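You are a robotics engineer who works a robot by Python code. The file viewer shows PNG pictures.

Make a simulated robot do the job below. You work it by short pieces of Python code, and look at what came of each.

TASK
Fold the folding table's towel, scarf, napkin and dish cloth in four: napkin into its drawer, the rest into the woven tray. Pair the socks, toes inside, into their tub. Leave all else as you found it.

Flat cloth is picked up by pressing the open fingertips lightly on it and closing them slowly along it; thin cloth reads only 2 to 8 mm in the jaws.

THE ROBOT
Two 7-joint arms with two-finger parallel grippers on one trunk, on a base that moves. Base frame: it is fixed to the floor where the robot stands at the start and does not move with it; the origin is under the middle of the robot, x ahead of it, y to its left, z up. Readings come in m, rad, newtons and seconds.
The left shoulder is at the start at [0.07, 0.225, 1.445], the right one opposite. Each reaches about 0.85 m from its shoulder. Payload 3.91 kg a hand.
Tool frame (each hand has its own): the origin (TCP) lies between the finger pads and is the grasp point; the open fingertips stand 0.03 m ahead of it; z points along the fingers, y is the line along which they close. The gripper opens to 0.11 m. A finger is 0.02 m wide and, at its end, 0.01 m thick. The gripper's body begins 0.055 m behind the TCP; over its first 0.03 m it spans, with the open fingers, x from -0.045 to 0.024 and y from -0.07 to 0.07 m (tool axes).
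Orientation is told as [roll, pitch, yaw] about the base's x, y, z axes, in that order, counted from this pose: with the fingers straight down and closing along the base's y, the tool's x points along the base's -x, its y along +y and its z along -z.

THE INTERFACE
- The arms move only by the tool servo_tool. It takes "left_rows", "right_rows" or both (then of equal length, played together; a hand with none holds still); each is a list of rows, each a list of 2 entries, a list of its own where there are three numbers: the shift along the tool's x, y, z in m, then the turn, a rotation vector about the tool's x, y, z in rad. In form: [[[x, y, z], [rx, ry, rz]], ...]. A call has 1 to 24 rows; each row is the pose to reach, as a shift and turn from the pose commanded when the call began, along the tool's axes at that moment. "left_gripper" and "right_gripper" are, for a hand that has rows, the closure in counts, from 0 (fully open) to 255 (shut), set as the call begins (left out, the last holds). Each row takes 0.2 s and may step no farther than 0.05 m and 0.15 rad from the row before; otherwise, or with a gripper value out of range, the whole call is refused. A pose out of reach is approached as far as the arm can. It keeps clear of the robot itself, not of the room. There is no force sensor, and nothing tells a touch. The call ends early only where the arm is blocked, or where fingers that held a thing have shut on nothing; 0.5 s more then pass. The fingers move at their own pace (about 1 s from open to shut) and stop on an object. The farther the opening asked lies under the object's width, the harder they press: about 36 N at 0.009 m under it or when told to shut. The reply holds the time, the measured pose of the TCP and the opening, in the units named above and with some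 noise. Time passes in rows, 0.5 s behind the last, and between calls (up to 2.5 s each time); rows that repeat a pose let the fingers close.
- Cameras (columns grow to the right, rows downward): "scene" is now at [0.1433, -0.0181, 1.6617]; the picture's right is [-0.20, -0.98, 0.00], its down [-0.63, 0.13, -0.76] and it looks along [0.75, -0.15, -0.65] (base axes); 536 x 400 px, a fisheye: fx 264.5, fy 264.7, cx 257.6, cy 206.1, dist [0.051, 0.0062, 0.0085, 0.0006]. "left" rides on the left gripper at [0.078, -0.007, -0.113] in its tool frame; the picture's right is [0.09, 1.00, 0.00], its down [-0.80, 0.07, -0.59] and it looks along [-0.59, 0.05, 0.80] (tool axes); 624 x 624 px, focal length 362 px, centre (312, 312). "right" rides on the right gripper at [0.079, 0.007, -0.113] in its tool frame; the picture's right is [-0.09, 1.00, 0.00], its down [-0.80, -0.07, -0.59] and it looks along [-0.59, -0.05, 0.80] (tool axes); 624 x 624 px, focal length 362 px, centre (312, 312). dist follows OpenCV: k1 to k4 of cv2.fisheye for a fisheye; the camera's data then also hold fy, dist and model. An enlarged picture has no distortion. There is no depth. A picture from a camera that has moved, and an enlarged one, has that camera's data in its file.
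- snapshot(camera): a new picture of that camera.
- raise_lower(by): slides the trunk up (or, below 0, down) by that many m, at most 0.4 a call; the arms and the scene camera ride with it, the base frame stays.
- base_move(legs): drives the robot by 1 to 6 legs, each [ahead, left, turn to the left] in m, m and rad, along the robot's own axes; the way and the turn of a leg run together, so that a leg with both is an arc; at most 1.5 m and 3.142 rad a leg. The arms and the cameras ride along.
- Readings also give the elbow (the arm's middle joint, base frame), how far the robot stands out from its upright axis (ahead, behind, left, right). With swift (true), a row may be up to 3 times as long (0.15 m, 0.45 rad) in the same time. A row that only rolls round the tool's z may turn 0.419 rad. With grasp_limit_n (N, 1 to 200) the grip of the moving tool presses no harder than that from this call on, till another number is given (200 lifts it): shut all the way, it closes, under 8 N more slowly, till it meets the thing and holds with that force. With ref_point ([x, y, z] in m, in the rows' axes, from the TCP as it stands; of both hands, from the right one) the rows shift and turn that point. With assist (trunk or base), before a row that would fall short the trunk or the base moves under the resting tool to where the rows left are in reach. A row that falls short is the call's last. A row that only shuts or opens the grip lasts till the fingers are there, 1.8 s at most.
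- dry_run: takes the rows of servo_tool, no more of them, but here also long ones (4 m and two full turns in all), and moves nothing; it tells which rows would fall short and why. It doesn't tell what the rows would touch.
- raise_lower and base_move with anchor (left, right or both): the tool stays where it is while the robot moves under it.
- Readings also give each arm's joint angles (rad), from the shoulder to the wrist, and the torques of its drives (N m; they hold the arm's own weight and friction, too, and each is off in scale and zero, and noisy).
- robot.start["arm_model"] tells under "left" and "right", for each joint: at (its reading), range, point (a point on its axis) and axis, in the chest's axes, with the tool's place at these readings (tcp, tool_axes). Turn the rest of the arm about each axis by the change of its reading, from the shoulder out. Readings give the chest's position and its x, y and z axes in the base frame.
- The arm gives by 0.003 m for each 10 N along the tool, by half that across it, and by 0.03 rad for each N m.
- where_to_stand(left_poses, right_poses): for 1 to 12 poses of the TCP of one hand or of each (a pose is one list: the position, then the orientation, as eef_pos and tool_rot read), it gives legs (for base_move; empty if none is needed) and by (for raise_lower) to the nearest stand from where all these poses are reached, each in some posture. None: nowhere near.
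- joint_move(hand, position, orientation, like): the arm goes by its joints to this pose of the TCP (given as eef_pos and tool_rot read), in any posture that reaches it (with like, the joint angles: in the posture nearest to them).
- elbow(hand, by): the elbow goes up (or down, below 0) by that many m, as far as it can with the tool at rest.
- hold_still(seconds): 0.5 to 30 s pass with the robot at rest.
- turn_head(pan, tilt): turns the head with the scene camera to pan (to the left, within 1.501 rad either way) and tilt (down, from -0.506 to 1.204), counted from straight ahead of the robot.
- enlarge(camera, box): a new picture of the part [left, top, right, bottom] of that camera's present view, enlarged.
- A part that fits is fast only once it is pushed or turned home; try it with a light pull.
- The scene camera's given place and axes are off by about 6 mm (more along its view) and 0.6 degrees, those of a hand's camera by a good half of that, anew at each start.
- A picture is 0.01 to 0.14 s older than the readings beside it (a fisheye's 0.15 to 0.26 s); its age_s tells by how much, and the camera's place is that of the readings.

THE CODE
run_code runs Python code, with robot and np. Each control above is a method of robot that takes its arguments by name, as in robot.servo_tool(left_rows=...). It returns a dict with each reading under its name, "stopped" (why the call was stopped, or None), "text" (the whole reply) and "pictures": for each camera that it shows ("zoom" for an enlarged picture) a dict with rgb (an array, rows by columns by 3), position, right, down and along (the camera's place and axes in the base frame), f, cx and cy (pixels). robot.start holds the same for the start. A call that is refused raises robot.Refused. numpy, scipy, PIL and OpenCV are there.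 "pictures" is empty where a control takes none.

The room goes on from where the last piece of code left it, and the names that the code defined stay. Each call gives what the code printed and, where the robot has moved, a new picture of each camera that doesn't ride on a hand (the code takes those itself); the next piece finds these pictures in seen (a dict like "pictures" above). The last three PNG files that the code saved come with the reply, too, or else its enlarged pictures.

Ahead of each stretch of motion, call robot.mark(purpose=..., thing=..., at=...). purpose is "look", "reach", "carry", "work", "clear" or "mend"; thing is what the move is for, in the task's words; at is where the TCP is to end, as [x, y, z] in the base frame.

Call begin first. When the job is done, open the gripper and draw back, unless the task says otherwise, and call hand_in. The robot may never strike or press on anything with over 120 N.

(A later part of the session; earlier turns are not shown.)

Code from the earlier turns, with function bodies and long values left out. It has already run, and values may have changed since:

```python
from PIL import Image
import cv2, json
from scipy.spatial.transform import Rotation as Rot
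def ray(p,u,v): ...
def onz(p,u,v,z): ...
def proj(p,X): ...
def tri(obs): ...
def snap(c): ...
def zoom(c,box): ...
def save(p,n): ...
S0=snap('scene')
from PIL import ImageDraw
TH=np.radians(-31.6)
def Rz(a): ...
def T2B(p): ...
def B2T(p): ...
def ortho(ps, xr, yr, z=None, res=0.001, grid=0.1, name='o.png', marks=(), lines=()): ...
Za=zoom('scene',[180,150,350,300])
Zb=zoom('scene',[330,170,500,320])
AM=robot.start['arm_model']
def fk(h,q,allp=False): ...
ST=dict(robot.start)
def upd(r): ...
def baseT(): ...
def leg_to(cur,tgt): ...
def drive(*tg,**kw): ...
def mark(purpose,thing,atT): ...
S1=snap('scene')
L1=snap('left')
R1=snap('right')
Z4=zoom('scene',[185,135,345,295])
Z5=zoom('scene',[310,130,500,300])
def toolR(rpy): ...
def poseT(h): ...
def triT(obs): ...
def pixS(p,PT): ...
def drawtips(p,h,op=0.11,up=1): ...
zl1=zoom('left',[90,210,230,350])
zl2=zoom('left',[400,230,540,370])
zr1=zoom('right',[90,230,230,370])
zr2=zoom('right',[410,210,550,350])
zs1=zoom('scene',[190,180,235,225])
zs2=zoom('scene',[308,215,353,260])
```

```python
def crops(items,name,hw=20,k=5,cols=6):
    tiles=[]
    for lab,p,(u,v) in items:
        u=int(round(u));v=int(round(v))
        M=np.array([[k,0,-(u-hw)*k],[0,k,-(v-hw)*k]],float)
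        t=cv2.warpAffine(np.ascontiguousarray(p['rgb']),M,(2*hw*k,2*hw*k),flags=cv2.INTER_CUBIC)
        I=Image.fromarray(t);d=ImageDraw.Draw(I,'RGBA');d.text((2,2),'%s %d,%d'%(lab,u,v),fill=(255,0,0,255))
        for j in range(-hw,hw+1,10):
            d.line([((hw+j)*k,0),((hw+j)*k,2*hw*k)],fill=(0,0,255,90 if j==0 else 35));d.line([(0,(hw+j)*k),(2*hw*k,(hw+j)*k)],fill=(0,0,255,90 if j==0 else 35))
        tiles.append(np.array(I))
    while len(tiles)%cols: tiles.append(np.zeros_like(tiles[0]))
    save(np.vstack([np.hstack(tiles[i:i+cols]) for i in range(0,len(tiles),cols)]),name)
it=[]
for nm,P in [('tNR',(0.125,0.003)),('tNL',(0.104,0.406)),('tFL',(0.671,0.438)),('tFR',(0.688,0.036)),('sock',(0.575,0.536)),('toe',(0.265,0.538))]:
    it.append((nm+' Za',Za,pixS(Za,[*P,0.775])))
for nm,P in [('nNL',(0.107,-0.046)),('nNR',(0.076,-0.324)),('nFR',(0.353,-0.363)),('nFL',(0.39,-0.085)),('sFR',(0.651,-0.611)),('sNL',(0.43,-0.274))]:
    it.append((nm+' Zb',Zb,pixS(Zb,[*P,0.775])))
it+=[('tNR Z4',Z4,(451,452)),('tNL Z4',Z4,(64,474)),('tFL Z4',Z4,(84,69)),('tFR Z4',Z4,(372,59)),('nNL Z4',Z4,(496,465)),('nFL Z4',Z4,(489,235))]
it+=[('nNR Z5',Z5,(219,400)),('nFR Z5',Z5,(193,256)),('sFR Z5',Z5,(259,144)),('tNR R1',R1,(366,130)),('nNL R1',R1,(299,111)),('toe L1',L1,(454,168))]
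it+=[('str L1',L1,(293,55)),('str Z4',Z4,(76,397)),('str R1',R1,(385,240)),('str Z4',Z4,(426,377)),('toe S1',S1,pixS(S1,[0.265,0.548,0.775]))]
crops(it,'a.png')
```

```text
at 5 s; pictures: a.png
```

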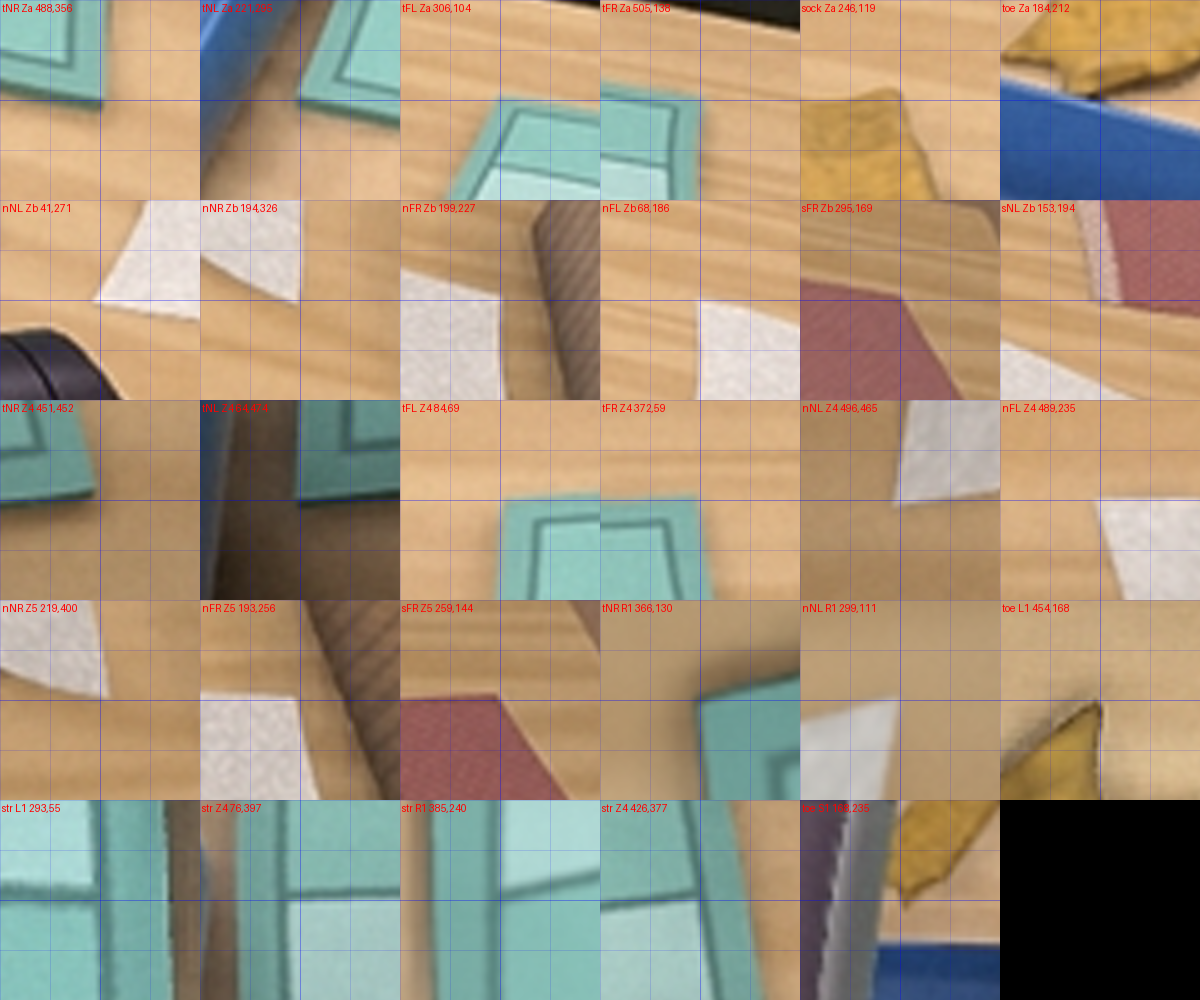

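```python
from scipy.optimize import least_squares
def corr(p,e):
    A=np.array([p['right'],p['down'],p['along']]).T
    A2=A@Rot.from_rotvec(e[:3]).as_matrix(); q=dict(p)
    q['right'],q['down'],q['along']=A2.T; q['position']=np.array(p['position'])+A@e[3:]
    return q
feat={ # name:(thickness,[(pic,cam,u,v)])
'tNR':(0.005,[(Za,'scene',488.3,356.3),(Z4,'scene',450,450.5),(R1,'right',365.5,130.5)]),
'tNL':(0.005,[(Za,'scene',200.8,297),(Z4,'scene',63.5,473.5)]),
'tFL':(0.005,[(Za,'scene',306,103.6),(Z4,'scene',84.3,69.3)]),
'tFR':(0.005,[(Za,'scene',506,138),(Z4,'scene',371.5,58.5)]),
'nNL':(0.002,[(Zb,'scene',39.5,271),(Z4,'scene',495,466),(R1,'right',298.5,110.7)]),
'nNR':(0.002,[(Zb,'scene',194,326.5),(Z5,'scene',221,399.5)]),
'nFR':(0.002,[(Zb,'scene',199.2,226.3),(Z5,'scene',192,255.3)]),
'nFL':(0.002,[(Zb,'scene',67.5,186),(Z4,'scene',488,234.5)]),
'sFR':(0.002,[(Zb,'scene',295.3,168.3),(Z5,'scene',258.7,143)]),
'strL':(0.005,[(L1,'left',293.8,53.7),(Z4,'scene',72.7,396)]),
'strR':(0.005,[(R1,'right',384.5,237.8),(Z4,'scene',425.5,375.7)]),
}
print(np.round(pixS(Za,[0.104,0.406,0.775])))
PL,RL=poseT('left');PR,RR=poseT('right')
known=[(zs1,'scene',265,348,PL+RL@[0.0095,-0.060,0.029],6),(zs2,'scene',218,373,PR+RR@[0.0095,0.060,0.029],6)]
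knownh=[(zl1,'left',379,111,(.01,-1)),(zl1,'left',405,294,(-.01,-1)),(zl2,'left',175,119,(.01,1)),(zl2,'left',120,289,(-.01,1)),
        (zr1,'right',401,105,(.01,-1)),(zr1,'right',456,275,(-.01,-1)),(zr2,'right',152,101,(.01,1)),(zr2,'right',126,284,(-.01,1))]
names=list(feat)
def unpack(x): return {'scene':x[:6],'left':x[6:12],'right':x[12:18]},x[18],x[19],x[20:].reshape(-1,2)
def resid(x):
    E,zt,hy,pts=unpack(x);r=[]
    for n,pt in zip(names,pts):
        th,obs=feat[n]
        for p,c,u,v in obs: r+=list((pixS(corr(p,E[c]),[*pt,zt+th])-[u,v])/1.0)
    for p,c,u,v,P,s in known: r+=list((pixS(corr(p,E[c]),P)-[u,v])/s)
    for p,c,u,v,(xx,s) in knownh:
        P,R=(PL,RL) if c=='left' else (PR,RR)
        r+=list((pixS(corr(p,E[c]),P+R@[xx,s*hy,0.03])-[u,v])/5)
    r+=list(x[:3]/0.008)+list(x[3:6]/0.006)+list(x[6:9]/0.004)+list(x[9:12]/0.002)+list(x[12:15]/0.004)+list(x[15:18]/0.002)+[(hy-0.0555)/0.001]
    return np.array(r)
x0=np.r_[np.zeros(18),0.775,0.0555,np.concatenate([B2T(onz(feat[n][1][0][0],*feat[n][1][0][2:],0.775))[:2] for n in names])]
sol=least_squares(resid,x0,loss='soft_l1',x_scale=0.01)
E,zt,hy,pts=unpack(sol.x);print(E,zt,hy);print(dict(zip(names,np.round(pts,3).tolist())));print(np.round(sol.fun,1))
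print('sd zt',np.sqrt(np.linalg.inv(sol.jac.T@sol.jac)[18,18]))
```

```text
[221. 295.]
{'scene': array([ 0.0011,  0.0147, -0.0061,  0.0058, -0.0029, -0.0129]), 'left': array([-0.0006,  0.0009, -0.0008,  0.0012, -0.0015,  0.0011]), 'right': array([ 0.0002,  0.0005, -0.0006, -0.0001,  0.0002, -0.0001])} 0.7994199511653907 0.056518745296557295
{'tNR': [0.112, -0.022], 'tNL': [0.089, 0.376], 'tFL': [0.649, 0.405], 'tFR': [0.671, 0.006], 'nNL': [0.096, -0.067], 'nNR': [0.066, -0.346], 'nFR': [0.347, -0.389], 'nFL': [0.38, -0.108], 'sFR': [0.649, -0.642], 'strL': [0.172, 0.374], 'strR': [0.194, -0.007]}
[ 0.3  0.4 -0.1 -0.6  0.1 -0.2 19.  -1.9 -0.5  0.8 -0.5  0.   0.3 -0.1 -0.1  0.2  0.  -0.1 -0.   0.5 -0.1 -0.2 -0.  -0.  -0.3  0.3  0.2 -0.3 -0.1
 -0.   0.1 -0.  -0.2 -0.2  0.1  0.  -0.   0.   0.  -0.   0.   0.3  0.1  0.6  0.   0.2 -0.   0.2 -0.4 -0.6  0.  -0.6 -0.   0.   0.1  0.1  0.2 -0.2
 -0.2 -0.2 -0.2  0.   0.4  0.2 -0.1 -0.2 -0.1  0.   0.1  1.8 -0.8  1.  -0.5 -2.1 -0.2  0.2 -0.2  0.6 -0.8  0.5  0.1  0.1 -0.2 -0.   0.1 -0.1  1. ]
sd zt 0.0027318155187041394
at 5 s; pictures: none, as the robot has not moved
```

```python
feat['tNL']=(0.005,[(Za,'scene',220.7,295),(Z4,'scene',63.5,473.5)])
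sol=least_squares(resid,sol.x,loss='soft_l1',x_scale=0.01)
E,zt,hy,pts=unpack(sol.x);print(E,zt,hy);print(dict(zip(names,np.round(pts,3).tolist())));print(np.round(sol.fun,1))
CAL=E; ZT=float(zt)
def snap(c): return corr(robot.snapshot(camera=c)['pictures'][c],CAL[c])
def zoom(c,box): return corr(robot.enlarge(camera=c,box=[float(b) for b in box])['pictures']['zoom'],CAL[c])
def onT(p,u,v,z=None): return B2T(onz(p,u,v,ZT if z is None else z))
cs=lambda p:corr(p,CAL['scene'])
_=ortho([cs(S1),cs(Z5),cs(Z4)],(-0.2,0.85),(-0.9,0.8),res=0.0014)
_=ortho([cs(S0),cs(Zb),cs(Za)],(-0.2,0.85),(-0.9,0.8),res=0.0014,name='o2.png')
```

```text
{'scene': array([ 0.0003,  0.0137, -0.0069,  0.0066, -0.0034, -0.012 ]), 'left': array([-0.0003,  0.0007, -0.001 ,  0.0012, -0.0015,  0.001 ]), 'right': array([-0.0001,  0.0009, -0.0004, -0.0001,  0.0001, -0.0001])} 0.7997008850915167 0.056537885608653644
{'tNR': [0.112, -0.022], 'tNL': [0.09, 0.375], 'tFL': [0.648, 0.405], 'tFR': [0.67, 0.007], 'nNL': [0.096, -0.067], 'nNR': [0.067, -0.345], 'nFR': [0.347, -0.388], 'nFL': [0.379, -0.108], 'sFR': [0.649, -0.64], 'strL': [0.172, 0.374], 'strR': [0.194, -0.007]}
[ 0.6  0.3 -0.1 -0.5  0.2 -0.2 -0.1 -0.3  0.1  0.1 -0.4 -0.1  0.2 -0.   0.   0.1 -0.  -0.   0.2  0.5 -0.1 -0.1  0.1  0.  -0.3  0.2  0.2 -0.2 -0.1
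 -0.1  0.1  0.  -0.1 -0.3  0.1  0.1 -0.1 -0.   0.1 -0.  -0.1  0.2 -0.1  0.4  0.1  0.2  0.1  0.3 -0.5 -0.7  0.  -0.5  0.   0.   0.1  0.1  0.2 -0.2
 -0.2 -0.2 -0.3  0.   0.3  0.2 -0.2 -0.2 -0.1 -0.   0.   1.7 -0.9  1.1 -0.6 -2.  -0.1  0.2 -0.3  0.6 -0.7  0.5 -0.   0.2 -0.1 -0.1  0.1 -0.1  1. ]
at 5 s; pictures: o.png, o2.png
```

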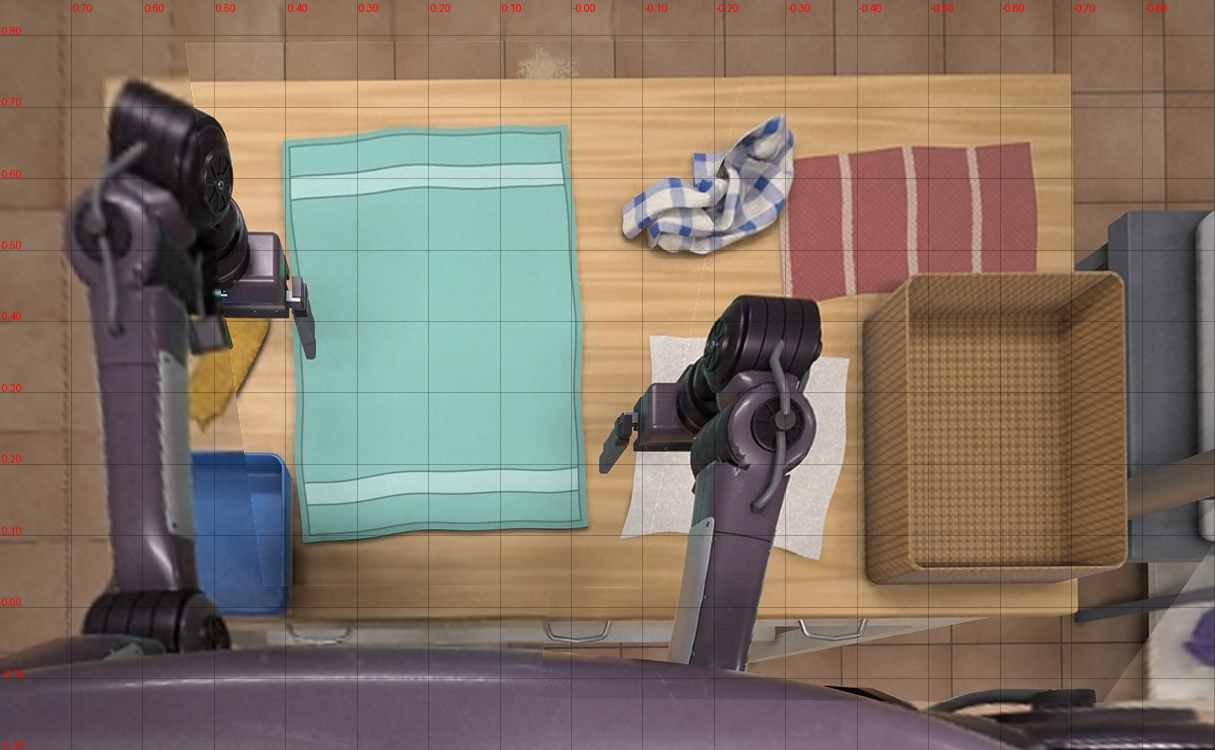

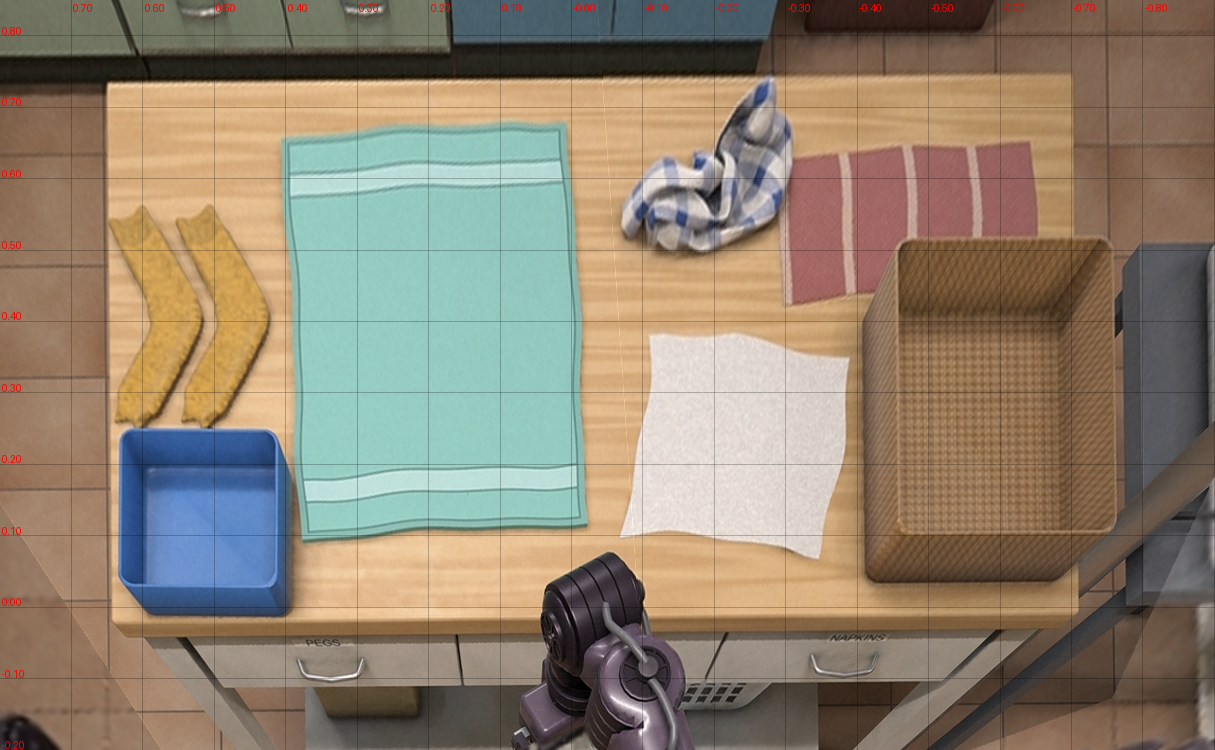

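```python
from scipy.spatial.transform import Slerp
R00=np.diag([-1.,1,-1])
def ori(yaw,lean=0,az=0):
    # yaw, lean (fingers tipped toward azimuth az) in degrees, table frame
    a=np.radians(az); d=np.array([np.cos(a),np.sin(a),0]); ax=np.cross([0,0,-1.],d)
    return Rot.from_rotvec(ax*np.radians(lean)).as_matrix()@Rz(np.radians(yaw))@R00
def tip(P,R): return (np.array(P,float)-R[:,2]*0.03,R)   # pose with the fingertip centre at P
def tipnow(h):
    P,R=poseT(h); return P+R[:,2]*0.03
CMD={}
def cmd(h): return CMD.get(h) or poseT(h)
def ang(A,B): return np.linalg.norm(Rot.from_matrix(A.T@B).as_rotvec())
def plan(paths,step=0.04,rstep=0.13,ease=True,smooth=0):
    hs=list(paths); W={h:[cmd(h)]+list(paths[h]) for h in hs}; n=len(W[hs[0]])
    seg=[max(max(np.linalg.norm(W[h][i+1][0]-W[h][i][0])/step,ang(W[h][i][1],W[h][i+1][1])/rstep) for h in hs)+1e-4 for i in range(n-1)]
    s=np.r_[0,np.cumsum(seg)]; L=s[-1]
    if ease and L>2.5:
        N=int(np.ceil(L+1)); w=np.ones(N); w[0]=w[-1]=0.5
    else: N=max(1,int(np.ceil(L-1e-3))); w=np.ones(N)
    t=np.cumsum(w)/w.sum()*L; t[-1]=L; t=np.minimum(t,L); out={}
    for h in hs:
        Ps=np.array([p for p,_ in W[h]]); Rs=Slerp(s,Rot.from_matrix([r for _,r in W[h]]))(t).as_matrix()
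        P=np.stack([np.interp(t,s,Ps[:,k]) for k in range(3)],1)
        for _ in range(smooth):
            Q=np.vstack([Ps[0],P]); P[:-1]=0.25*Q[:-2]+0.5*Q[1:-1]+0.25*Q[2:]
        out[h]=list(zip(P,Rs))
    return out
def rel(c,poses): return [[(c[1].T@(P-c[0])).tolist(),Rot.from_matrix(c[1].T@R).as_rotvec().tolist()] for P,R in poses]
def cnt(op): return int(round(np.clip(255*(1-op/0.11),0,255)))
def show():
    for h in('left','right'):
        P,R=poseT(h); c=cmd(h)
        print(h,'tip',np.round(tipnow(h),4),'err',np.round(P-c[0],4),'open',ST[h+'_opening'],'elb',np.round(B2T(ST[h+'_elbow']),2),'q',np.round(ST[h+'_joint angles'],2))
def play(pl,lo=None,ro=None,quiet=False,**kw):
    N=len(next(iter(pl.values()))); nb=int(np.ceil(N/24)); k=int(np.ceil(N/nb))
    for i in range(0,N,k):
        a=dict(kw)
        for h in pl:
            a[h+'_rows']=rel(cmd(h),pl[h][i:i+k]); o=lo if h=='left' else ro
            if o is not None and i==0: a[h+'_gripper']=cnt(o)
        r=upd(robot.servo_tool(**a)); globals()['LAST']=r
        if r.get('stopped'):
            for h in pl: CMD.pop(h,None)
            print(r['text'][:600]); show(); raise RuntimeError('stopped')
        for h in pl: CMD[h]=pl[h][i:i+k][-1]
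    if not quiet: show()
    return r
def go(left=None,right=None,lo=None,ro=None,step=0.04,rstep=0.13,smooth=0,hold=0,quiet=False,**kw):
    paths={h:(p if isinstance(p,list) else [p]) for h,p in(('left',left),('right',right)) if p is not None}
    pl=plan(paths,step,rstep,smooth=smooth)
    for h in pl: pl[h]+= [pl[h][-1]]*hold
    return play(pl,lo,ro,quiet,**kw)
def dry(left=None,right=None):
    a={h+'_rows':rel(cmd(h),p if isinstance(p,list) else [p]) for h,p in(('left',left),('right',right)) if p is not None}
    print(robot.dry_run(**a)['text'])
def grip(lo=None,ro=None,n=1,**kw):
    pl={h:[cmd(h)]*n for h,o in(('left',lo),('right',ro)) if o is not None}
    return play(pl,lo,ro,**kw)
def trunk(by,**kw):
    r=upd(robot.raise_lower(by=float(by),**kw)); CMD.clear(); print('chest z',ST['chest position'][2]); return r
_drive=drive
def drive(*a,**k):
    r=_drive(*a,**k); CMD.clear(); return r
def ik(h,pose,base=None,cz=None,q0=None):
    if base is None: base=baseT()
    if cz is None: cz=ST['chest position'][2]
    C=np.array([base[0],base[1],cz])+Rz(base[2])@[0.005,0,0]; Rc=Rz(base[2])
    P=Rc.T@(pose[0]-C); R=Rc.T@pose[1]
    q0=np.array(ST[h+'_joint angles'] if q0 is None else q0); rg=np.array(AM[h]['range'])
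    q0=np.clip(q0,rg[:,0]+.03,rg[:,1]-.03)
    def f(q):
        p,r=fk(h,q); return np.r_[(p-P)*10,Rot.from_matrix(r@R.T).as_rotvec()*2,(q-q0)*0.01]
    s=least_squares(f,q0,bounds=(rg[:,0]+.02,rg[:,1]-.02)); p,r,pts,_=fk(h,s.x,True)
    return s.x,np.linalg.norm(p-P)+0.2*ang(r,R),pts@Rc.T+C
def chk(h,poses,base=None,cz=None,q0=None):
    q=q0
    for p in (poses if isinstance(poses,list) else [poses]):
        q,e,pts=ik(h,p,base,cz,q); print(h,np.round(p[0],3),'err %.4f'%e,np.round(q,2),'elbow',np.round(pts[3],2))
    return q
for cz in (1.17,1.22):
    chk('left',[tip([0.370,0.360,0.8],ori(-87)),tip([0.37,0.33,1.1],ori(-90)),tip([0.11,0.33,0.81],ori(-90,30,0))],cz=cz)
    chk('right',[tip([0.390,0.012,0.8],ori(93)),tip([0.37,-0.02,1.1],ori(90)),tip([0.11,-0.02,0.81],ori(90,30,0))],cz=cz)
```

```text
left [0.37 0.36 0.83] err 0.0000 [ 0.96 -0.05  0.05  0.67 -0.85 -1.67 -0.65] elbow [0.04 0.42 1.02]
left [0.37 0.33 1.13] err 0.0127 [ 1.75 -0.26 -0.3   0.05  0.97 -1.99 -2.28] elbow [0.06 0.36 1.24]
left [0.095 0.33  0.836] err 0.0000 [ 0.51  0.68 -1.43  2.26  1.45 -1.65 -1.55] elbow [-0.1   0.62  0.96]
right [0.39  0.012 0.83 ] err 0.0000 [ 0.99  0.    0.03  0.63 -0.48 -1.62 -1.17] elbow [ 0.04 -0.01  1.02]
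right [ 0.37 -0.02  1.13] err 0.0189 [ 1.75 -0.07 -0.33  0.05  0.97 -1.99 -2.5 ] elbow [0.07 0.02 1.24]
right [ 0.095 -0.02   0.836] err 0.3587 [ 1.17 -0.07  0.08  0.05  1.45 -1.55 -2.98] elbow [0.06 0.01 1.07]
left [0.37 0.36 0.83] err 0.0000 [ 0.94 -0.02 -0.08  0.57 -0.72 -1.5  -0.73] elbow [0.03 0.43 1.06]
left [0.37 0.33 1.13] err 0.0075 [ 1.66 -0.08  0.4   0.05 -1.21 -1.99 -0.26] elbow [0.08 0.42 1.27]
left [0.095 0.33  0.836] err 0.0001 [ 0.12  0.62 -0.66  2.17 -1.08 -1.36  0.37] elbow [-0.17  0.61  0.97]
right [0.39  0.012 0.83 ] err 0.0001 [ 1.    0.01 -0.04  0.47 -0.37 -1.47 -1.26] elbow [ 0.04 -0.01  1.08]
right [ 0.37 -0.02  1.13] err 0.0137 [ 1.66  0.11  0.38  0.05 -1.21 -1.99 -0.47] elbow [ 0.07 -0.05  1.27]
right [ 0.095 -0.02   0.836] err 0.3365 [ 1.13  0.18 -0.73  0.05 -1.45 -0.71 -0.29] elbow [ 0.05 -0.05  1.11]
at 5 s; pictures: none, as the robot has not moved
```

```python
TL=np.array([0.370,0.360]);TR=np.array([0.390,0.012])
mark('reach','towel',[*TL,0.83])
pl=tip([*TL,1.09],ori(-87));pr=tip([*TR,1.09],ori(93))
dry(pl,pr)
go(pl,pr,lo=0.065,ro=0.065,step=0.045,rstep=0.14)
trunk(-0.25); show()
def hands(name='h.png'):
    global LP,RP
    LP=snap('left');RP=snap('right');save(np.hstack([LP['rgb'],RP['rgb']]),name)
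hands()
_=ortho([LP],(0.25,0.5),(0.25,0.5),z=ZT+0.005,res=0.0005,grid=0.05,name='o.png',marks=[TL])
_=ortho([RP],(0.25,0.5),(-0.125,0.125),z=ZT+0.005,res=0.0005,grid=0.05,name='o2.png',marks=[TR])
```

```text
left hand would fall short: row 1 (row 1: the arm would meet the robot's body; short by 0.149 m and 1.379 rad; another posture of the arm reaches the last pose; with assist the robot looks for a place from which the rows are in reach)
right hand would fall short: row 1 (row 1: the arm would meet the robot's body; short by 0.301 m and 1.623 rad; another posture of the arm reaches the last pose; with assist the robot looks for a place from which the rows are in reach)
left tip [0.248  0.3904 0.9928] err [-0.122   0.0303 -0.0972] open 0.0655 elb [-0.1   0.41  1.17] q [ 0.35 -0.11  0.13  1.39 -0.74 -1.79  0.58]
right tip [ 0.1379 -0.0611  0.9413] err [-0.2519 -0.0732 -0.1487] open 0.065 elb [-0.22 -0.    1.14] q [-0.06 -0.03  0.18  1.74 -0.12 -1.68 -0.06]
STOPPED: the arm was blocked; the commanded pose is now the measured one
chest z 1.2856
left tip [0.2493 0.3905 0.828 ] err [0. 0. 0.] open 0.0655 elb [-0.09  0.41  1.01] q [ 0.37 -0.11  0.13  1.36 -0.81 -1.78  0.64]
right tip [ 0.1464 -0.0627  0.8017] err [0. 0. 0.] open 0.0653 elb [-0.21  0.    0.98] q [-0.04 -0.05  0.21  1.78 -0.14 -1.71 -0.08]
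at 10 s; pictures: scene, h.png, o.png, o2.png
```

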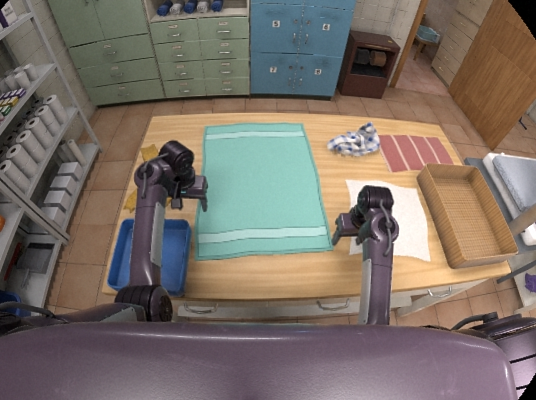

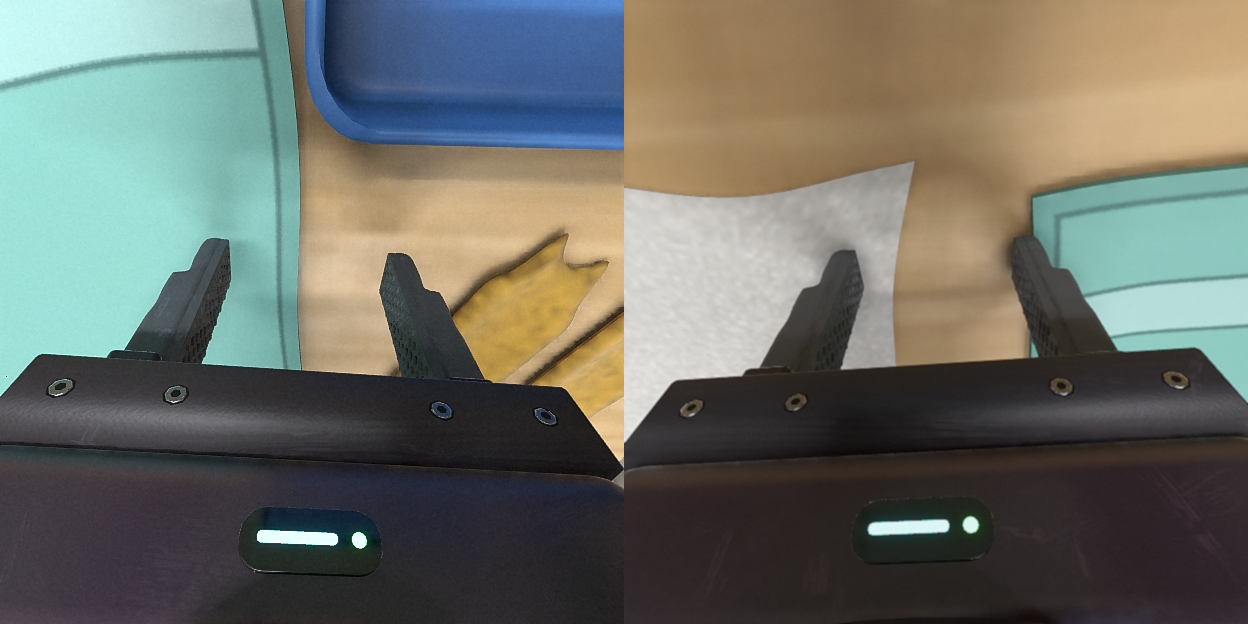

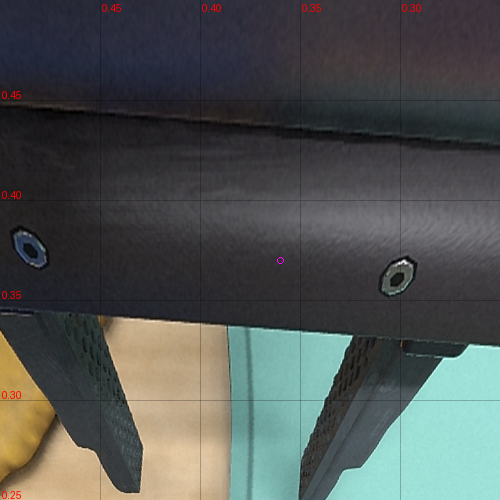

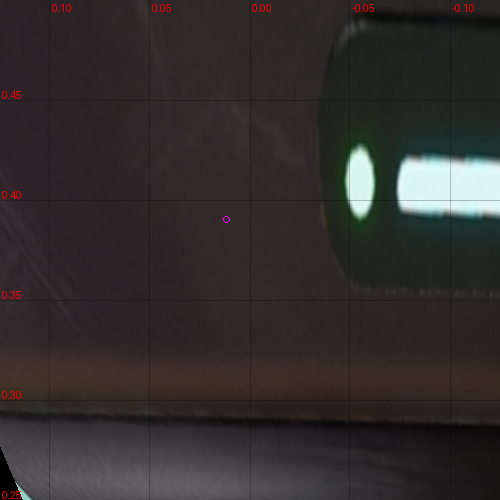

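```python
print(LAST['text'][:900]); print([k for k in LAST])
print(ST['right_joint torques'])
def drypl(pl):
    N=len(next(iter(pl.values()))); idx=np.unique(np.round(np.linspace(0,N-1,min(N,24))).astype(int))
    return robot.dry_run(**{h+'_rows':rel(cmd(h),[pl[h][i] for i in idx]) for h in pl})['text']
pl=plan({'left':[tip([0.27,0.38,0.88],ori(-15)),tip([0.33,0.360,0.92],ori(-87))],'right':[tip([0.18,-0.05,0.88],ori(15)),tip([0.35,0.012,0.92],ori(93))]})
print(drypl(pl))
pl=plan({'left':[tip([0.27,0.38,0.88],ori(-15)),tip([*TL,0.92],ori(-87))],'right':[tip([0.18,-0.05,0.88],ori(15)),tip([*TR,0.92],ori(93))]})
print(drypl(pl))
```

```text
time: 7.7
left_eef_pos: [1.0808, -0.2375, 1.0228]
left_tool_rot: [0.002, 0.003, -0.627]
left_opening: 0.0655
left_joint angles: [0.354, -0.11, 0.126, 1.393, -0.745, -1.791, 0.585]
left_joint torques: [13.6, -2.04, -1.28, 6.9, -0.02, -0.02, 0.14]
left_elbow: [0.798, -0.0401, 1.172]
right_eef_pos: [0.7505, -0.5645, 0.9713]
right_tool_rot: [0.004, 0.005, -0.553]
right_opening: 0.065
right_joint angles: [-0.058, -0.026, 0.176, 1.738, -0.12, -1.681, -0.065]
right_joint torques: [8.38, 0.94, 0.62, 7.06, -0.1, 0.04, -0.11]
right_elbow: [0.476, -0.328, 1.145]
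right hand out of reach, approached as far as the arm can: row 1 (row 1: the arm would meet the robot's body; short by 0.011 m and 0.052 rad)
left joints allow a turn about the tool's z of: [0.0, -4.014]
right joints allow a turn about the tool's z of: [4.189, -3.84]
trunk travel left (down, up): [-0.94, 0.0]
robot x, y, heading: [0.5298, -
['stopped', 'text', 'time', 'left_eef_pos', 'left_tool_rot', 'left_opening', 'left_joint angles', 'left_joint torques', 'left_elbow', 'right_eef_pos', 'right_tool_rot', 'right_opening', 'right_joint angles', 'right_joint torques', 'right_elbow', 'right hand out of reach, approached as far as the arm can', "left joints allow a turn about the tool's z of", "right joints allow a turn about the tool's z of", 'trunk travel left (down, up)', 'robot x, y, heading', 'stands out', 'chest position', 'chest axes', 'head pan, tilt', 'pictures']
[4.0, 0.32, 0.83, 3.03, -0.27, -0.45, -0.21]
left hand would fall short: row 2, 3, 4, 5, 6, 7, 8, 9, 10, 11, 12, 13, 14 (row 2: the arm would meet the robot's body; short by 0.024 m and 0.087 rad; another posture of the arm reaches the last pose; with assist the robot looks for a place from which the rows are in reach)
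right hand would fall short: row 1, 2, 3, 4, 5, 6, 7, 8, 9, 10, 11, 12, 13, 14 (row 1: the arm would meet the robot's body; short by 0.019 m and 0.052 rad; another posture of the arm reaches the last pose; with assist the robot looks for a place from which the rows are in reach)
left hand would fall short: row 2, 3, 4, 5, 6, 7, 8, 9, 10, 11, 12, 13, 14 (row 2: the arm would meet the robot's body; short by 0.024 m and 0.087 rad; another posture of the arm reaches the last pose; with assist the robot looks for a place from which the rows are in reach)
right hand would fall short: row 1, 2, 3, 4, 5, 6, 7, 8, 9, 10, 11, 12, 13, 14 (row 1: the arm would meet the robot's body; short by 0.019 m and 0.052 rad; another posture of the arm reaches the last pose; with assist the robot looks for a place from which the rows are in reach)
at 10 s; pictures: scene
```

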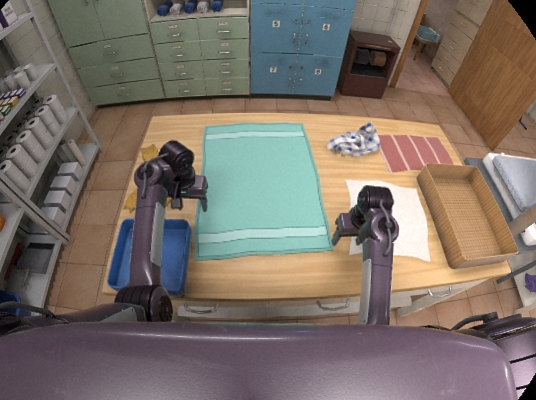

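```python
for h in('left','right'):
    P,R=poseT(h)
    for nm,d,Rr in [('up',[0,0,.05],np.eye(3)),('up15',[0,0,.15],np.eye(3)),('fw',[.1,0,0.0],np.eye(3)),('left',[0,.06,0],np.eye(3)),('right',[0,-.06,0],np.eye(3)),('yaw+',[0,0,0],Rz(1.5)),('yaw-',[0,0,0],Rz(-1.5)),
                    ('lean',[0,0,0],Rot.from_rotvec([0,-.3,0]).as_matrix()),('leanup',[0.05,0,0.1],Rot.from_rotvec([0,-.4,0]).as_matrix())]:
        t=robot.dry_run(**{h+'_rows':rel((P,R),[(P+d,Rr@R)])})['text']; print(h,nm,t[:150])
```

```text
left up left hand would fall short: row 1 (row 1: the arm would meet the robot's body; short by 0.036 m and 0.0 rad; another posture of the arm reaches the la
left up15 left hand would fall short: row 1 (row 1: the arm would meet the robot's body; short by 0.136 m and 0.0 rad; another posture of the arm reaches the la
left fw every row is in reach
left left every row is in reach
left right every row is in reach
left yaw+ every row is in reach
left yaw- left hand would fall short: row 1 (row 1: the arm would meet the robot's body; short by 0.0 m and 1.396 rad; another posture of the arm reaches the la
left lean every row is in reach
left leanup every row is in reach
right up right hand would fall short: row 1 (row 1: the arm would meet the robot's body; short by 0.05 m and 0.0 rad; another posture of the arm reaches the la
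right up15 right hand would fall short: row 1 (row 1: the arm would meet the robot's body; short by 0.15 m and 0.0 rad; another posture of the arm reaches the la
right fw every row is in reach
right left every row is in reach
right right right hand would fall short: row 1 (row 1: the arm would meet the robot's body; short by 0.05 m and 0.0 rad; another posture of the arm reaches the la
right yaw+ right hand would fall short: row 1 (row 1: the arm would meet the robot's body; short by 0.0 m and 1.466 rad; another posture of the arm reaches the l
right yaw- every row is in reach
right lean every row is in reach
right leanup every row is in reach
at 10 s; pictures: scene
```

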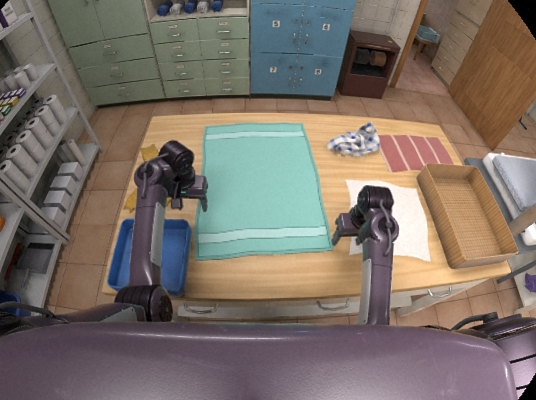

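```python
def ok(t): return 'fall short' not in t
_play=play
def play(pl,lo=None,ro=None,quiet=False,check=True,tol=0.012,**kw):
    if check:
        t=drypl(pl)
        if not ok(t): print('DRY:',t); raise RuntimeError('not moved')
    N=len(next(iter(pl.values()))); nb=int(np.ceil(N/24)); k=int(np.ceil(N/nb))
    for i in range(0,N,k):
        a=dict(kw)
        for h in pl:
            a[h+'_rows']=rel(cmd(h),pl[h][i:i+k]); o=lo if h=='left' else ro
            if o is not None and i==0: a[h+'_gripper']=cnt(o)
        r=upd(robot.servo_tool(**a)); globals()['LAST']=r
        for h in pl: CMD[h]=pl[h][i:i+k][-1]
        bad=[kk for kk in r if 'out of reach' in kk]
        far=any(np.linalg.norm(poseT(h)[0]-CMD[h][0])>tol for h in pl)
        if r.get('stopped') or bad or far:
            print([(b,r[b]) for b in bad],'far',far); show()
            for h in pl: CMD.pop(h,None)
            raise RuntimeError('stopped')
    if not quiet: show()
    return r
PA={'left':[tip([0.31,0.38,0.87],ori(0,22)),tip([0.39,0.360,0.92],ori(-70,18)),tip([*TL,0.92],ori(-87))],
    'right':[tip([0.21,-0.05,0.87],ori(0,22)),tip([0.38,0.0,0.92],ori(75,18)),tip([*TR,0.92],ori(93))]}
print(drypl(plan(PA,smooth=1)),len(plan(PA)['left']))
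```

```text
every row is in reach 18
at 10 s; pictures: scene
```

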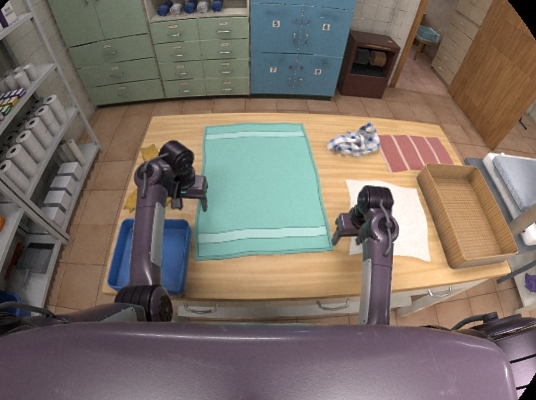

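```python
mark('reach','towel',[*TL,0.83])
PA['left'].insert(0,tip([0.255,0.39,0.84],ori(0,9)));PA['right'].insert(0,tip([0.147,-0.063,0.82],ori(0,9)))
go(PA['left'],PA['right'],smooth=1)
assert min(tipnow('left')[2],tipnow('right')[2])>0.91
trunk(-0.085); show()
hands()
_=ortho([LP],(0.25,0.5),(0.25,0.5),z=ZT+0.005,res=0.0005,grid=0.05,name='o.png',marks=[TL])
_=ortho([RP],(0.25,0.5),(-0.125,0.125),z=ZT+0.005,res=0.0005,grid=0.05,name='o2.png',marks=[TR])
```

```text
left tip [0.3683 0.3592 0.9215] err [-0.0017 -0.0008  0.0015] open 0.0655 elb [0.06 0.44 1.16] q [ 1.08 -0.01  0.    0.5  -1.26 -1.58 -0.24]
right tip [0.3894 0.0114 0.9133] err [-0.0002 -0.0007 -0.0067] open 0.065 elb [ 0.04 -0.02  1.14] q [ 0.98  0.01  0.06  0.65 -0.65 -1.65 -1.03]
chest z 1.2016
left tip [0.3677 0.3592 0.8368] err [0. 0. 0.] open 0.0655 elb [0.05 0.44 1.08] q [ 1.07 -0.01  0.01  0.51 -1.26 -1.59 -0.25]
right tip [0.3892 0.0113 0.8294] err [0. 0. 0.] open 0.065 elb [ 0.04 -0.02  1.05] q [ 0.98  0.01  0.07  0.64 -0.65 -1.65 -1.03]
at 17 s; pictures: scene, h.png, o.png, o2.png
```

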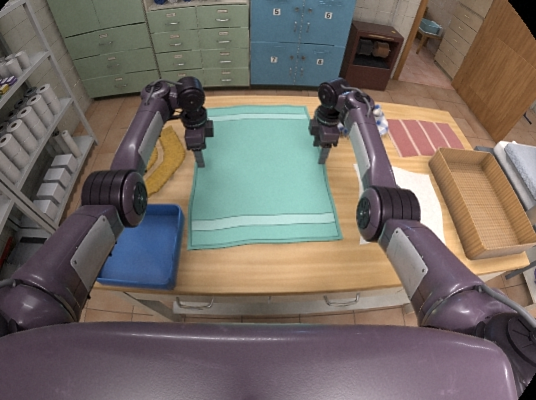

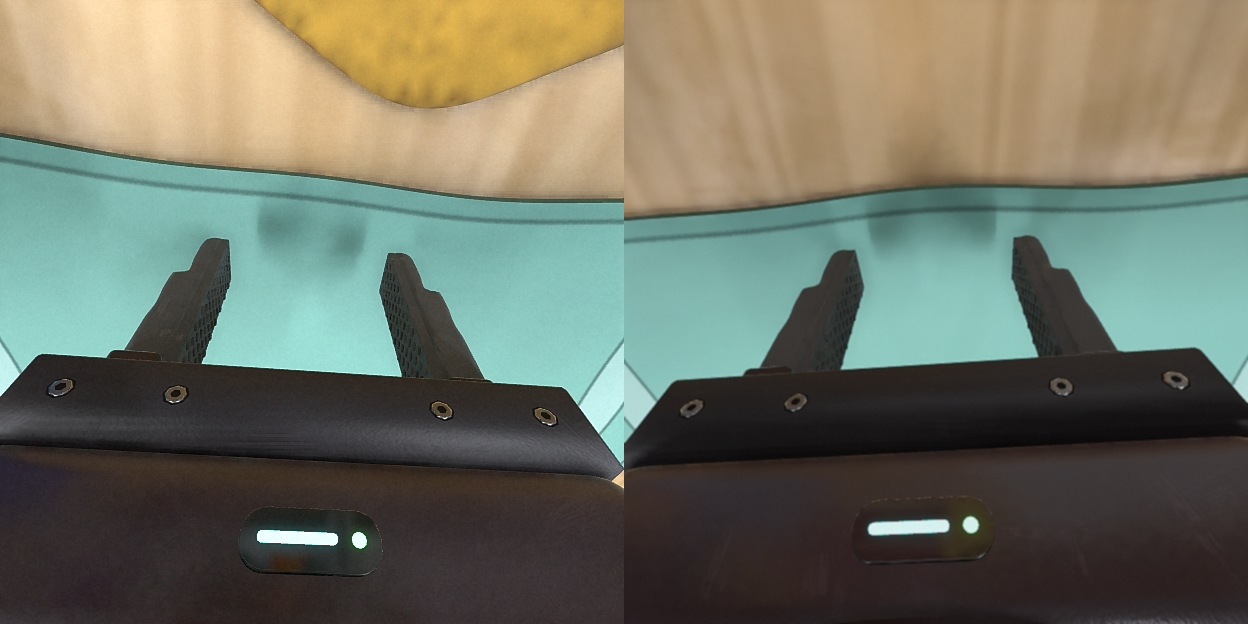

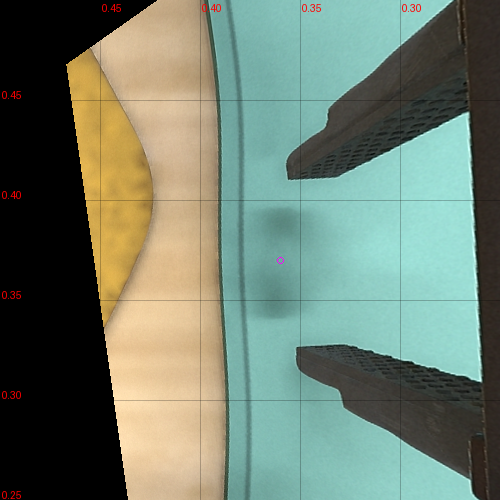

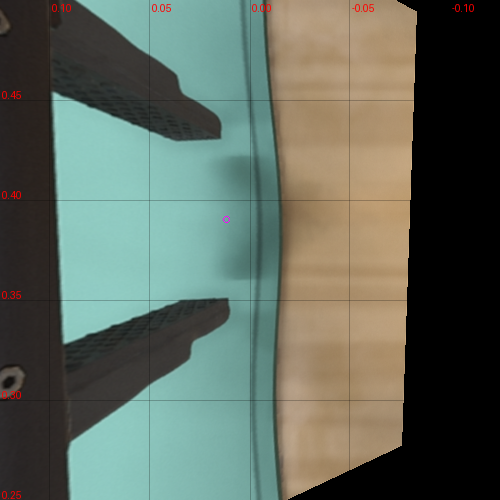

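```python
def tq(): return {h:np.array(ST[h+'_joint torques']) for h in('left','right')}
def force(h,t0):
    q=ST[h+'_joint angles'];p,r,pts,axs=fk(h,q,True)
    J=np.array([np.cross(a,p-x) for a,x in zip(axs,pts)]); dt=np.array(ST[h+'_joint torques'])-t0[h]
    return np.round(-np.linalg.lstsq(J,dt,rcond=0.05)[0],1)
t0=tq()
TL=np.array([0.370,0.364]);TR=np.array([0.390,0.010])
mark('reach','towel',[*TL,0.831])
go(tip([*TL,0.801],ori(-87)),tip([*TR,0.801],ori(93)),step=0.012)
print(force('left',t0),force('right',t0), ST['left_tool_rot'],ST['right_tool_rot'])
hands()
```

```text
left tip [0.37   0.3639 0.8043] err [-0.0001 -0.0004  0.0033] open 0.0655 elb [0.05 0.44 1.07] q [ 1.05  0.02 -0.12  0.48 -1.09 -1.45 -0.38]
right tip [0.3903 0.0096 0.8042] err [ 0.0002 -0.0004  0.0032] open 0.065 elb [ 0.04 -0.02  1.05] q [ 0.99  0.03  0.    0.57 -0.61 -1.54 -1.05]
[-0.1 -0.9  5.4] [ 0.1 -0.2  5. ] [0.002, 0.007, -2.072] [-0.002, 0.0, 1.072]
at 18 s; pictures: scene, h.png
```

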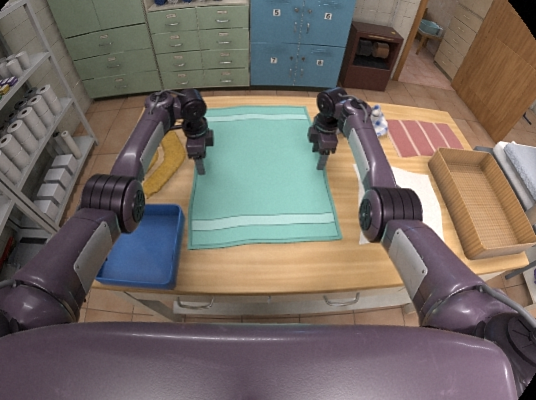

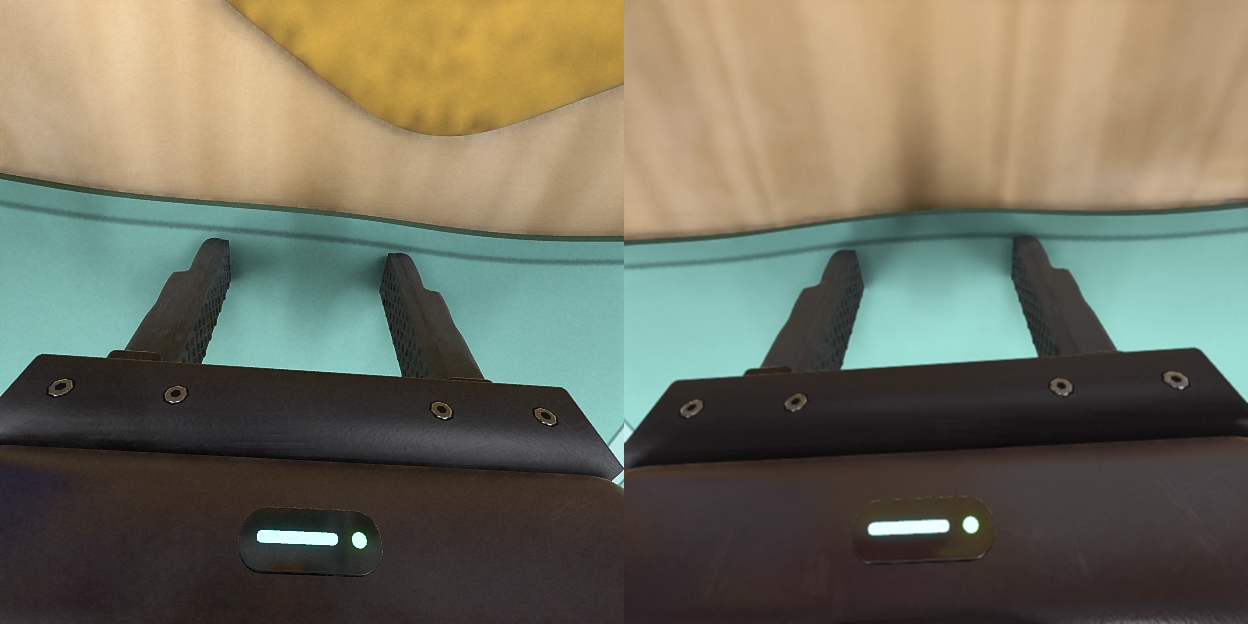

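```python
mark('work','towel',[*TL,0.831])
t=ST['time']
grip(0,0,n=1,grasp_limit_n=7); print(ST['time']-t)
hands()
```

```text
left tip [0.3704 0.3638 0.8044] err [ 0.0002 -0.0001  0.0034] open 0.0062 elb [0.05 0.44 1.07] q [ 1.04  0.02 -0.11  0.48 -1.1  -1.45 -0.37]
right tip [0.3911 0.0096 0.8042] err [ 0.001  -0.0004  0.0032] open 0.0202 elb [ 0.04 -0.02  1.05] q [ 0.98  0.03  0.    0.57 -0.62 -1.54 -1.05]
6.399999999999999
at 25 s; pictures: scene, h.png
```

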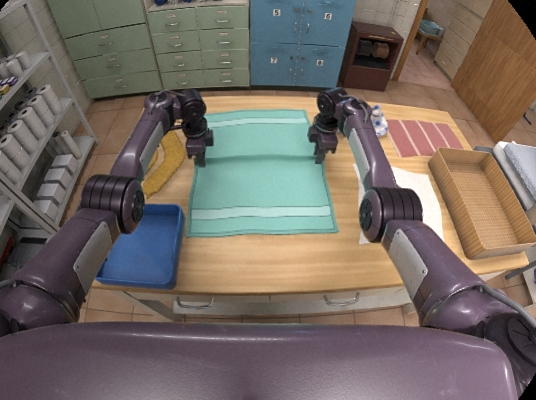

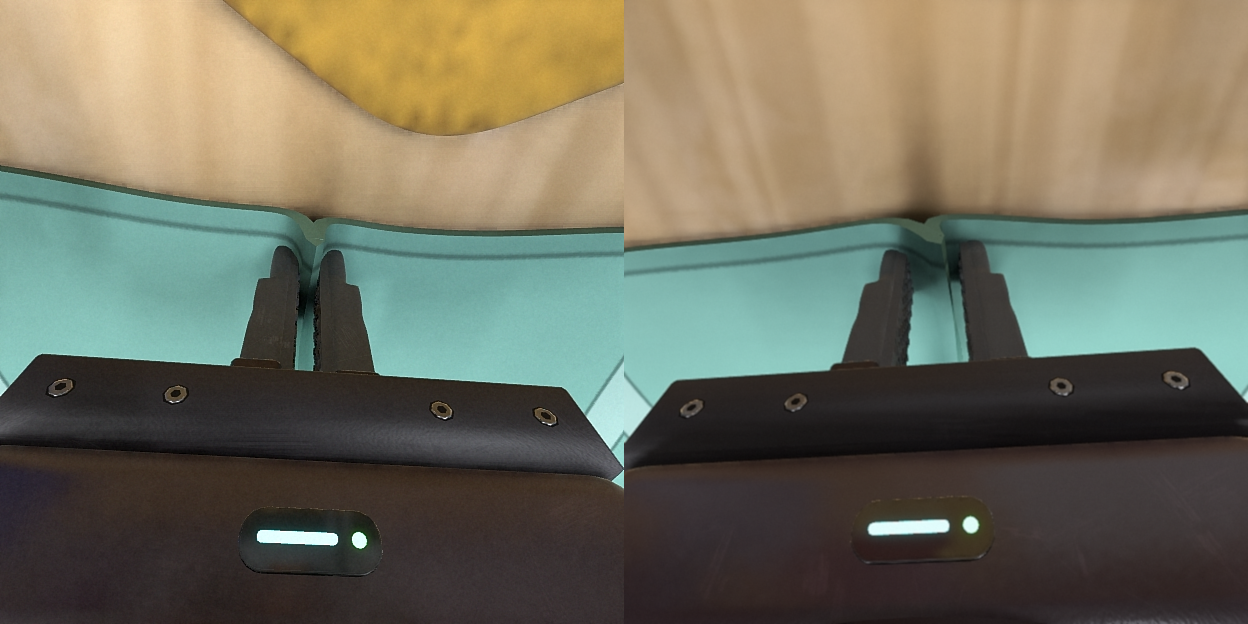

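```python
t=ST['time']
grip(0,0,n=1,grasp_limit_n=25); print(ST['time']-t)
assert 0.002<ST['left_opening']<0.012 and 0.002<ST['right_opening']<0.012
mark('work','towel',[0.37,0.35,1.12])
trunk(0.24); show()
hands()
Z=zoom('scene',[160,100,360,300]);save(Z,'z.png')
```

```text
left tip [0.3705 0.3637 0.8043] err [ 0.0002 -0.0005  0.0033] open 0.0055 elb [0.05 0.44 1.07] q [ 1.04  0.02 -0.12  0.49 -1.1  -1.45 -0.37]
right tip [0.3912 0.0098 0.8041] err [ 0.0011 -0.0001  0.0031] open 0.005 elb [ 0.04 -0.02  1.05] q [ 0.99  0.03 -0.    0.56 -0.61 -1.54 -1.05]
1.0
chest z 1.4411
left tip [0.3707 0.3641 1.0395] err [0. 0. 0.] open 0.0053 elb [0.05 0.44 1.3 ] q [ 1.03  0.02 -0.12  0.5  -1.11 -1.46 -0.35]
right tip [0.391  0.0096 1.0383] err [0. 0. 0.] open 0.0053 elb [ 0.04 -0.02  1.29] q [ 0.97  0.03  0.    0.59 -0.61 -1.55 -1.05]
at 30 s; pictures: scene, h.png, z.png
```

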